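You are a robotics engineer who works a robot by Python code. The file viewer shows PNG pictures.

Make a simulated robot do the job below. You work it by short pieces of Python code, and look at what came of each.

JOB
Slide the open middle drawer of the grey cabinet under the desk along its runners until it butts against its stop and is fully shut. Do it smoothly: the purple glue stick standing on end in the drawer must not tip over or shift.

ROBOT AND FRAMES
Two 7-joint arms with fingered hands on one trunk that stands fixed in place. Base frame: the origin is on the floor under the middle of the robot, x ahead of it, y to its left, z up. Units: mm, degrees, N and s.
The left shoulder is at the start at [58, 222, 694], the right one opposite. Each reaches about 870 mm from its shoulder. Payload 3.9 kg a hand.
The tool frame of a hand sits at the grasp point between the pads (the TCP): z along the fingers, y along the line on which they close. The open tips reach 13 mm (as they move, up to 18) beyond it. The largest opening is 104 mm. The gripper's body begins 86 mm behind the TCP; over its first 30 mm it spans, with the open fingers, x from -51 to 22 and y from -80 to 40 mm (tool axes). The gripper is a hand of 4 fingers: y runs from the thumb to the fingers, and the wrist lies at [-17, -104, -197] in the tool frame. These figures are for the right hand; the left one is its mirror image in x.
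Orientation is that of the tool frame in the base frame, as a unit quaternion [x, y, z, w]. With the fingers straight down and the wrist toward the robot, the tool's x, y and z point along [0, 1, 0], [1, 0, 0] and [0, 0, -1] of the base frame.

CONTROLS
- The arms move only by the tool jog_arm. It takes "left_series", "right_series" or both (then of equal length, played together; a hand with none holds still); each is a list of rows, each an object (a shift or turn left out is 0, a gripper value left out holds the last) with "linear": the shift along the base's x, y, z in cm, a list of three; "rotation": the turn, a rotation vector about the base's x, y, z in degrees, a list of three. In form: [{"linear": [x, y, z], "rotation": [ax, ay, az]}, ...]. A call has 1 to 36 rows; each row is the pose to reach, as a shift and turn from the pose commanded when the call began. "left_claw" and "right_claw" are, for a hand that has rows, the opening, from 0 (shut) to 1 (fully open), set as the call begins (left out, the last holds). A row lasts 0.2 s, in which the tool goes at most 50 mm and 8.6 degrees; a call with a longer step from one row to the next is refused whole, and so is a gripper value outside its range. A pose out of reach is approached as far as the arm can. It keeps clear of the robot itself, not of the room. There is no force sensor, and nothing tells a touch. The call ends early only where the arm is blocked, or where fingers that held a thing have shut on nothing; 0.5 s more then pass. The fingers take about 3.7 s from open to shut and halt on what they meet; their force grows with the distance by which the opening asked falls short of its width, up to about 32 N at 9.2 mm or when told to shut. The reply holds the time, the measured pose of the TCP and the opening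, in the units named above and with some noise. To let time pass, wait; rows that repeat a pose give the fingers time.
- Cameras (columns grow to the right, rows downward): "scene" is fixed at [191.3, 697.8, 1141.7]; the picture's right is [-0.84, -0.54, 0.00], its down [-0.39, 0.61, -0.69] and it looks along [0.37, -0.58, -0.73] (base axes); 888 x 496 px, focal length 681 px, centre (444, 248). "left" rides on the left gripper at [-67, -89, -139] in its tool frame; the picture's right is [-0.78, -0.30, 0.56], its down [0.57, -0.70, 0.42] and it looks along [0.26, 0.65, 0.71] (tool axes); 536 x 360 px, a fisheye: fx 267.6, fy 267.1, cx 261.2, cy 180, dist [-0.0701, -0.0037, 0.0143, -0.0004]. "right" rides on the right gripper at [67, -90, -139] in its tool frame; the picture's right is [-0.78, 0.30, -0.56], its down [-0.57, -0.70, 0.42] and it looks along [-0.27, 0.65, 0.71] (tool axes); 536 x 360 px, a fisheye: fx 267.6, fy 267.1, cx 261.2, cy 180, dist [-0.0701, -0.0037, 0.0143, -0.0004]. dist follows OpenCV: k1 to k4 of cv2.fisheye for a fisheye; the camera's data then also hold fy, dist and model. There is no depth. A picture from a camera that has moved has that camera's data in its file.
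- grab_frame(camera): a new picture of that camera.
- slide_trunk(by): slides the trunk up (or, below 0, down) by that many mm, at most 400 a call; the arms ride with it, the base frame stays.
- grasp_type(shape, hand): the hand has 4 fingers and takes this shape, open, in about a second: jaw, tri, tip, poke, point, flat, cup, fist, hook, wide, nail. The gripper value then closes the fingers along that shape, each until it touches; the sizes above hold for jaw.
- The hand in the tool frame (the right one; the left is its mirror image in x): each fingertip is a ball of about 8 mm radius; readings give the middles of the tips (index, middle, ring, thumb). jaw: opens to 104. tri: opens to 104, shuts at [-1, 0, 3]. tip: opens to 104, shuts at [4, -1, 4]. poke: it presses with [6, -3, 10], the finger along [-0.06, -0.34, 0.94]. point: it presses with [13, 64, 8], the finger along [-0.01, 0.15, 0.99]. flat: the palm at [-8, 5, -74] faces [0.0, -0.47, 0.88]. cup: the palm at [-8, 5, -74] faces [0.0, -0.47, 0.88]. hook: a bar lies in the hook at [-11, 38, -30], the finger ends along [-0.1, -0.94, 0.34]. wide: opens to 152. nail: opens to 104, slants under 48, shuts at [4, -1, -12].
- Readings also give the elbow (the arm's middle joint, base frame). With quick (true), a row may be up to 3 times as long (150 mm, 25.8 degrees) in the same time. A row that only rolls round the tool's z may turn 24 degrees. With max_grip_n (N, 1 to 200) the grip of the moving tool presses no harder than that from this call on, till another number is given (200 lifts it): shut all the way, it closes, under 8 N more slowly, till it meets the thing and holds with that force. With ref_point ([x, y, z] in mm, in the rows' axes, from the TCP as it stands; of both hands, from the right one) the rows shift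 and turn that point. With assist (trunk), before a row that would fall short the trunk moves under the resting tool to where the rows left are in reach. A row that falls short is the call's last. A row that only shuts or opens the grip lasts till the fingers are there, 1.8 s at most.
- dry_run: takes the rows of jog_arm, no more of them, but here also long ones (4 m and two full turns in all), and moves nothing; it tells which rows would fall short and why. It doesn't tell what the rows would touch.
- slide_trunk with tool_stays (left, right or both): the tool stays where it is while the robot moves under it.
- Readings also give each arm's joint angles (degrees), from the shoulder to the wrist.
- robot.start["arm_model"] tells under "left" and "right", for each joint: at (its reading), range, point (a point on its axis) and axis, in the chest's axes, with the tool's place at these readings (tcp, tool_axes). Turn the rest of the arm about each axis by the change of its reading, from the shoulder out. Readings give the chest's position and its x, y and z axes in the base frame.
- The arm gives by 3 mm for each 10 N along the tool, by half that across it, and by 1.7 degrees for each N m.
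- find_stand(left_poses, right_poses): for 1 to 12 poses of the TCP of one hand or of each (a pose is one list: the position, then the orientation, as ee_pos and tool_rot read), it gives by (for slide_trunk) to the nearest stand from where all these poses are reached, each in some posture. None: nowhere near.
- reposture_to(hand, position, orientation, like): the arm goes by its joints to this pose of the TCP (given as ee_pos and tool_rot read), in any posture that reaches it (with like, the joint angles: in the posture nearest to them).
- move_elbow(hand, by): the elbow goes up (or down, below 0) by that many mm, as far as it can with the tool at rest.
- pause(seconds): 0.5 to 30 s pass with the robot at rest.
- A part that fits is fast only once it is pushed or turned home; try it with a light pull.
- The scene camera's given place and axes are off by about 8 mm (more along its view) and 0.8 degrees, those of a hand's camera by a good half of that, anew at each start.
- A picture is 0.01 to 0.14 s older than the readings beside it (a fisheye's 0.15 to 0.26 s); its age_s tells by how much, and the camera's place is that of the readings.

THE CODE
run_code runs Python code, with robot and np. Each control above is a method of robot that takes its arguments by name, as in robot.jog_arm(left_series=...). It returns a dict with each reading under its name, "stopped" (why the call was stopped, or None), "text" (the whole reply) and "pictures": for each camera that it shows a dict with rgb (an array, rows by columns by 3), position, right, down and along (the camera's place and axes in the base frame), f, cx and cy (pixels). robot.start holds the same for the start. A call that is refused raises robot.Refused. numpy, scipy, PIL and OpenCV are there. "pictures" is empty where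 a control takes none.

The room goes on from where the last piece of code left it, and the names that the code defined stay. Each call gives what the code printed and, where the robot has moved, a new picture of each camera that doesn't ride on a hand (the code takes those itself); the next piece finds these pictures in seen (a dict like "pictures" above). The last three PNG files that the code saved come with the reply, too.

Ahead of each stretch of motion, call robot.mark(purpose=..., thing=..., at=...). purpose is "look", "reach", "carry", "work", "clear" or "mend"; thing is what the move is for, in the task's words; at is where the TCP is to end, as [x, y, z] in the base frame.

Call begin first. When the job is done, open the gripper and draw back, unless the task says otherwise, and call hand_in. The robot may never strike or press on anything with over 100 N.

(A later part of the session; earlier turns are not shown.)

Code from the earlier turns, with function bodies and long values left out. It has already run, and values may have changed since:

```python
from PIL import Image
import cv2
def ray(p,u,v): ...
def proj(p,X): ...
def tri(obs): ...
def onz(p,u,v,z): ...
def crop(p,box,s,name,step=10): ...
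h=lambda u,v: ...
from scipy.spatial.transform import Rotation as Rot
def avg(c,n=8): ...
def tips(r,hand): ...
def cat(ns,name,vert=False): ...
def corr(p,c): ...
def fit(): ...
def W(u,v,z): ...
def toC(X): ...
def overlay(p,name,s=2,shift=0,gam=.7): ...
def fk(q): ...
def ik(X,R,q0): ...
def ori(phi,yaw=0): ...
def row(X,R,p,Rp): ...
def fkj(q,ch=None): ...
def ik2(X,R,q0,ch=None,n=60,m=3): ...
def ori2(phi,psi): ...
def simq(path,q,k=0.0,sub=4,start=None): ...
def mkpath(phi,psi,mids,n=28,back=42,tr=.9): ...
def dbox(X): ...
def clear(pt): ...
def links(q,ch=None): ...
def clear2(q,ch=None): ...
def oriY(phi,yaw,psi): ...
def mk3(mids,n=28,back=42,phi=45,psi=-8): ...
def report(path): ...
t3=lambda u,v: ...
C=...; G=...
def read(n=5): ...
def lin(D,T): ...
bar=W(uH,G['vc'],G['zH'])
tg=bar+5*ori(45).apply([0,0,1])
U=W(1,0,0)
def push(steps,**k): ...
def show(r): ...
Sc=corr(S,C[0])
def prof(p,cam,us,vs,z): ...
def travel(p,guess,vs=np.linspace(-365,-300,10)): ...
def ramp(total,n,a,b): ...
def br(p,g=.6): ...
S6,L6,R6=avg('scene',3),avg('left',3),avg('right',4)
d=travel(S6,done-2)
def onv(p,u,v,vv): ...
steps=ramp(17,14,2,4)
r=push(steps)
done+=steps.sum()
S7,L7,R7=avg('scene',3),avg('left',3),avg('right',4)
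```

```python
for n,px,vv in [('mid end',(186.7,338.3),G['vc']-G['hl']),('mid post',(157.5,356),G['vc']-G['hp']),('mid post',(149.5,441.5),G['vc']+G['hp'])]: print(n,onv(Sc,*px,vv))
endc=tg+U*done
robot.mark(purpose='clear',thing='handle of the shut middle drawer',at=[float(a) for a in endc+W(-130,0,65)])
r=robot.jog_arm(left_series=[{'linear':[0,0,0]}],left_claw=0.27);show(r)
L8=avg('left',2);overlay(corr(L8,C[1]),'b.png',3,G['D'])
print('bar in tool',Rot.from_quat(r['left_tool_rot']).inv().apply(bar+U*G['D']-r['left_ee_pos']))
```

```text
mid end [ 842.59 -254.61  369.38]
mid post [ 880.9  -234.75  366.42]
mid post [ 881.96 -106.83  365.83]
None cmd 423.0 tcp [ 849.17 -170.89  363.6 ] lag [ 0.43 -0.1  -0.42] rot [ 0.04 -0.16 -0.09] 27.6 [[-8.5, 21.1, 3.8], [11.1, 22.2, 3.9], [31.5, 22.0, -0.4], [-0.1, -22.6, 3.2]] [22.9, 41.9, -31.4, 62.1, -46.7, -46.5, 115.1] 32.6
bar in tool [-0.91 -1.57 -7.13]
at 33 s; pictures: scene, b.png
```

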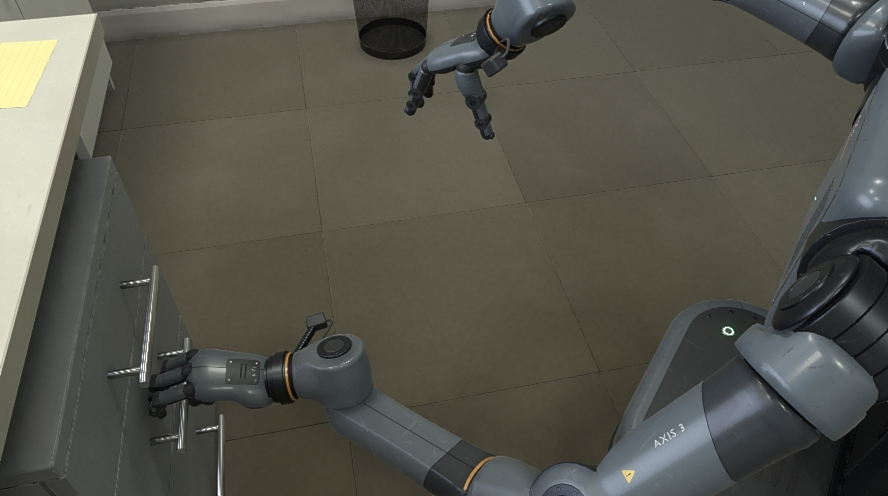

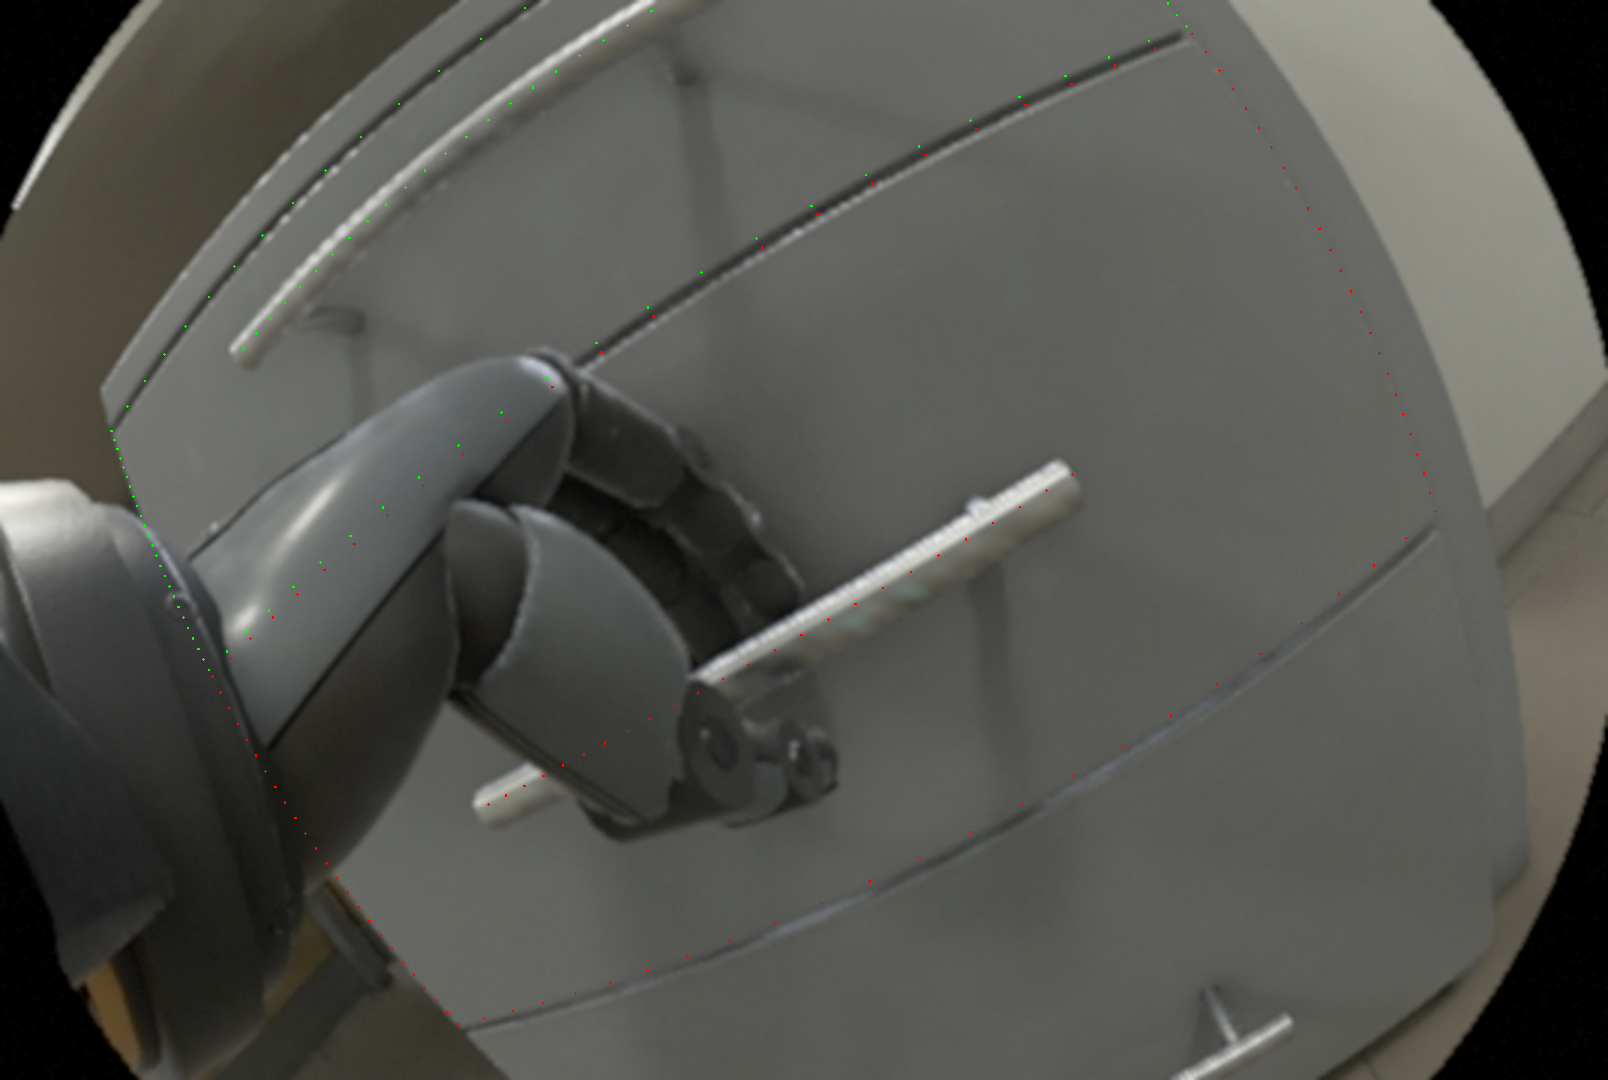

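```python
way=[(-4,3.6),(-11,10),(-20,18.5),(-31,28),(-44,37),(-58,45),(-73,52),(-88,57),(-102,61),(-114,63),(-123,64.3),(-128,64.8),(-130,65)]
r=robot.jog_arm(left_series=[{'linear':[float(a) for a in W(u,0,z)/10]} for u,z in way],left_claw=1.0);show(r)
S9,L9,R9=avg('scene',3),avg('left',3),avg('right',3)
overlay(corr(L9,C[1]),'b.png',3,G['D'])
crop(br(S7),(80,200,240,496),4,'a1.png');crop(br(S9),(80,200,240,496),4,'a2.png');cat(['a1.png','a2.png'],'a.png')
a=S7['rgb'][430:452,145:192].mean(2).astype(np.float32);b=S9['rgb'][430:452,145:192].mean(2).astype(np.float32)
print('handle shift since pressed on the stop, px',cv2.findTransformECC(a,b,np.eye(2,3,dtype=np.float32),cv2.MOTION_TRANSLATION)[1][:,2])
Image.open('b.png').save('c.png')
```

```text
None cmd 423.0 tcp [ 721.11 -171.25  429.3 ] lag [-127.63   -0.46   65.28] rot [-0.06 -0.2  -0.13] 101.8 [[-12.0, 58.7, 2.8], [11.0, 60.0, 4.1], [34.1, 59.5, 1.8], [0.0, -60.3, 1.3]] [8.6, 45.3, -28.8, 99.4, -40.6, -67.3, 98.8] 35.5
handle shift since pressed on the stop, px [-0.07 -0.24]
at 36 s; pictures: scene, a2.png, a.png, c.png
```

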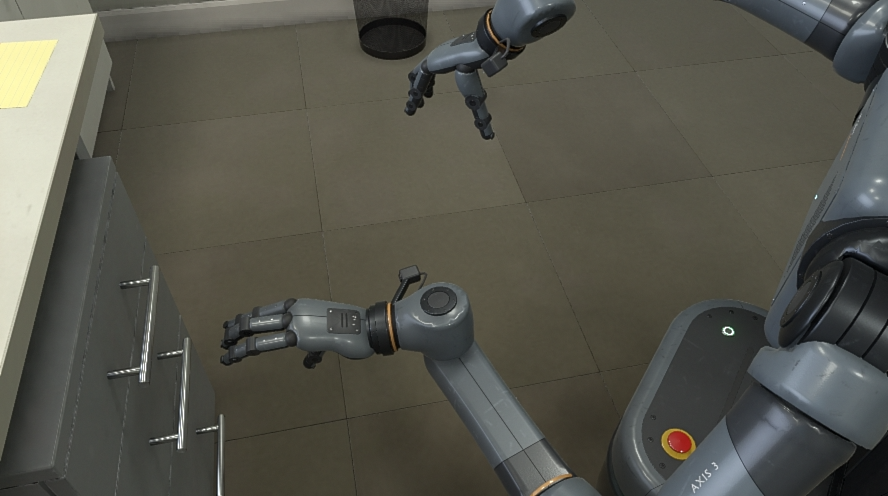

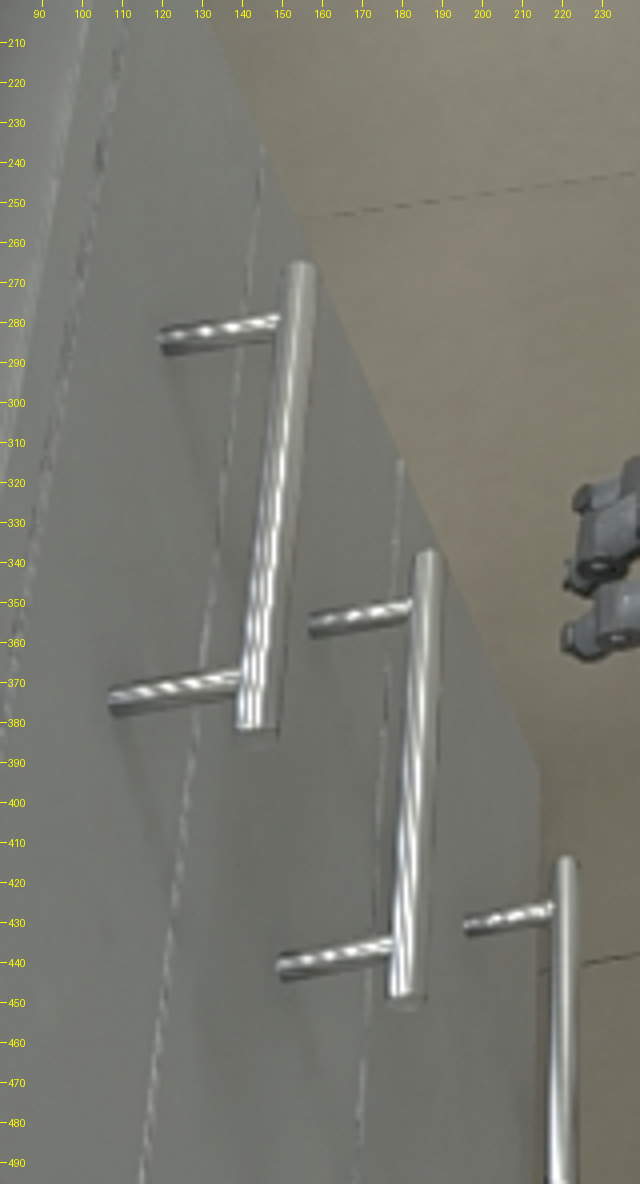

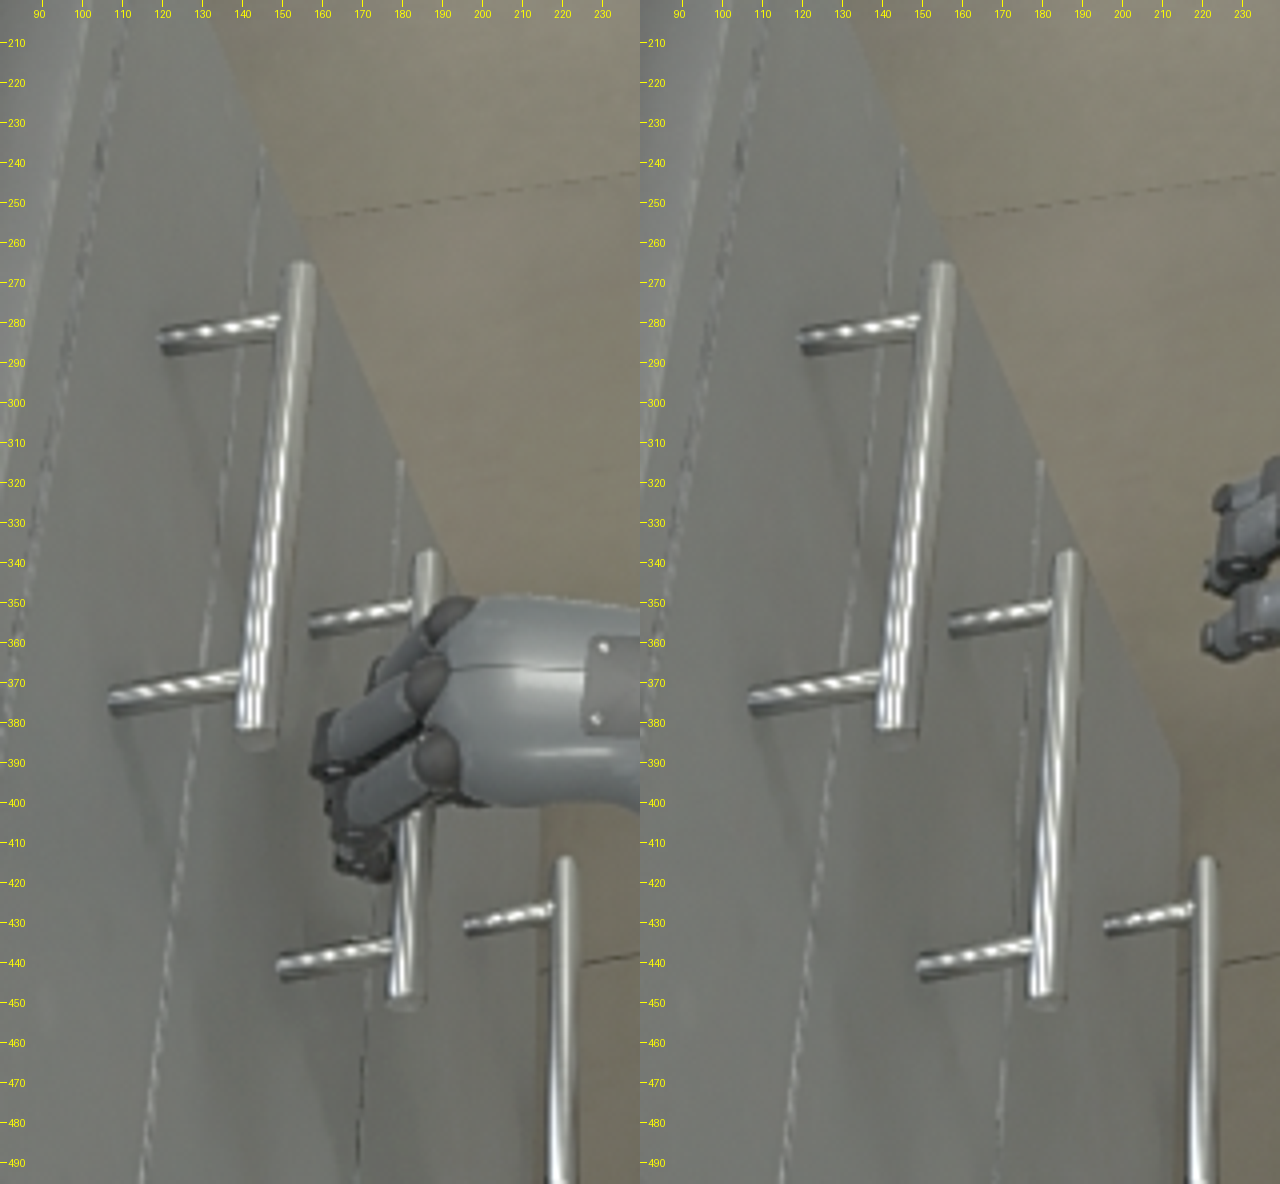

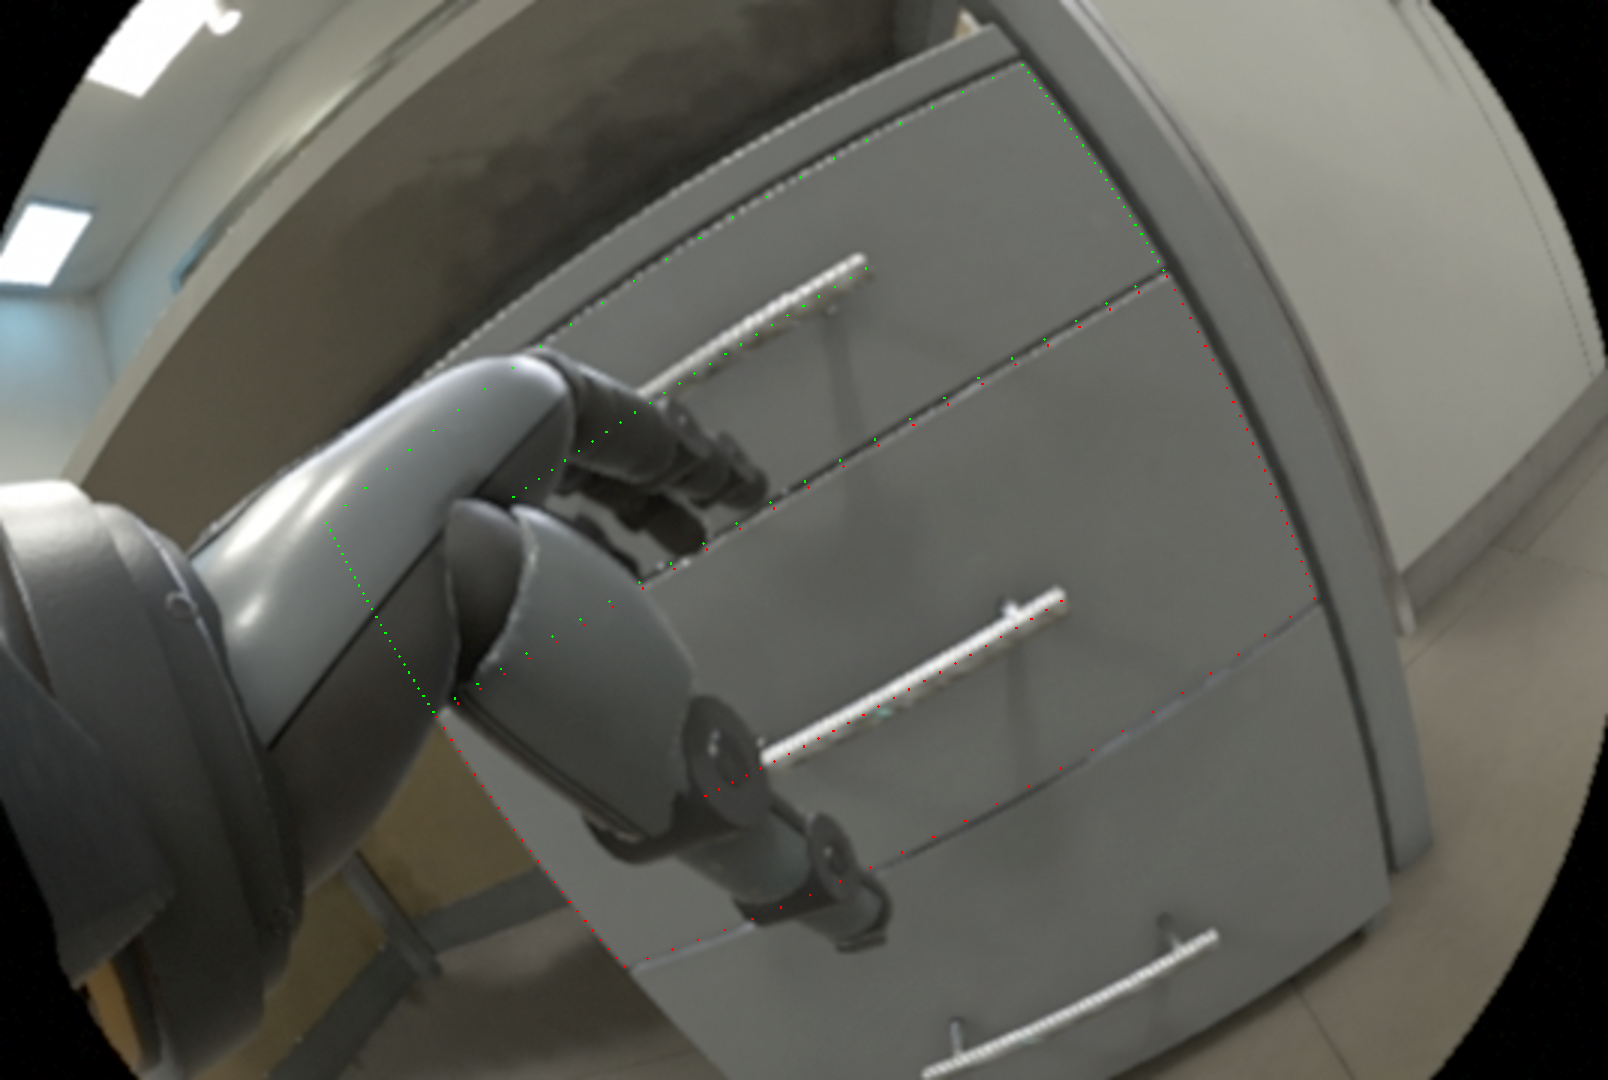

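Request:
hand_in()

```text
Handed in.
```

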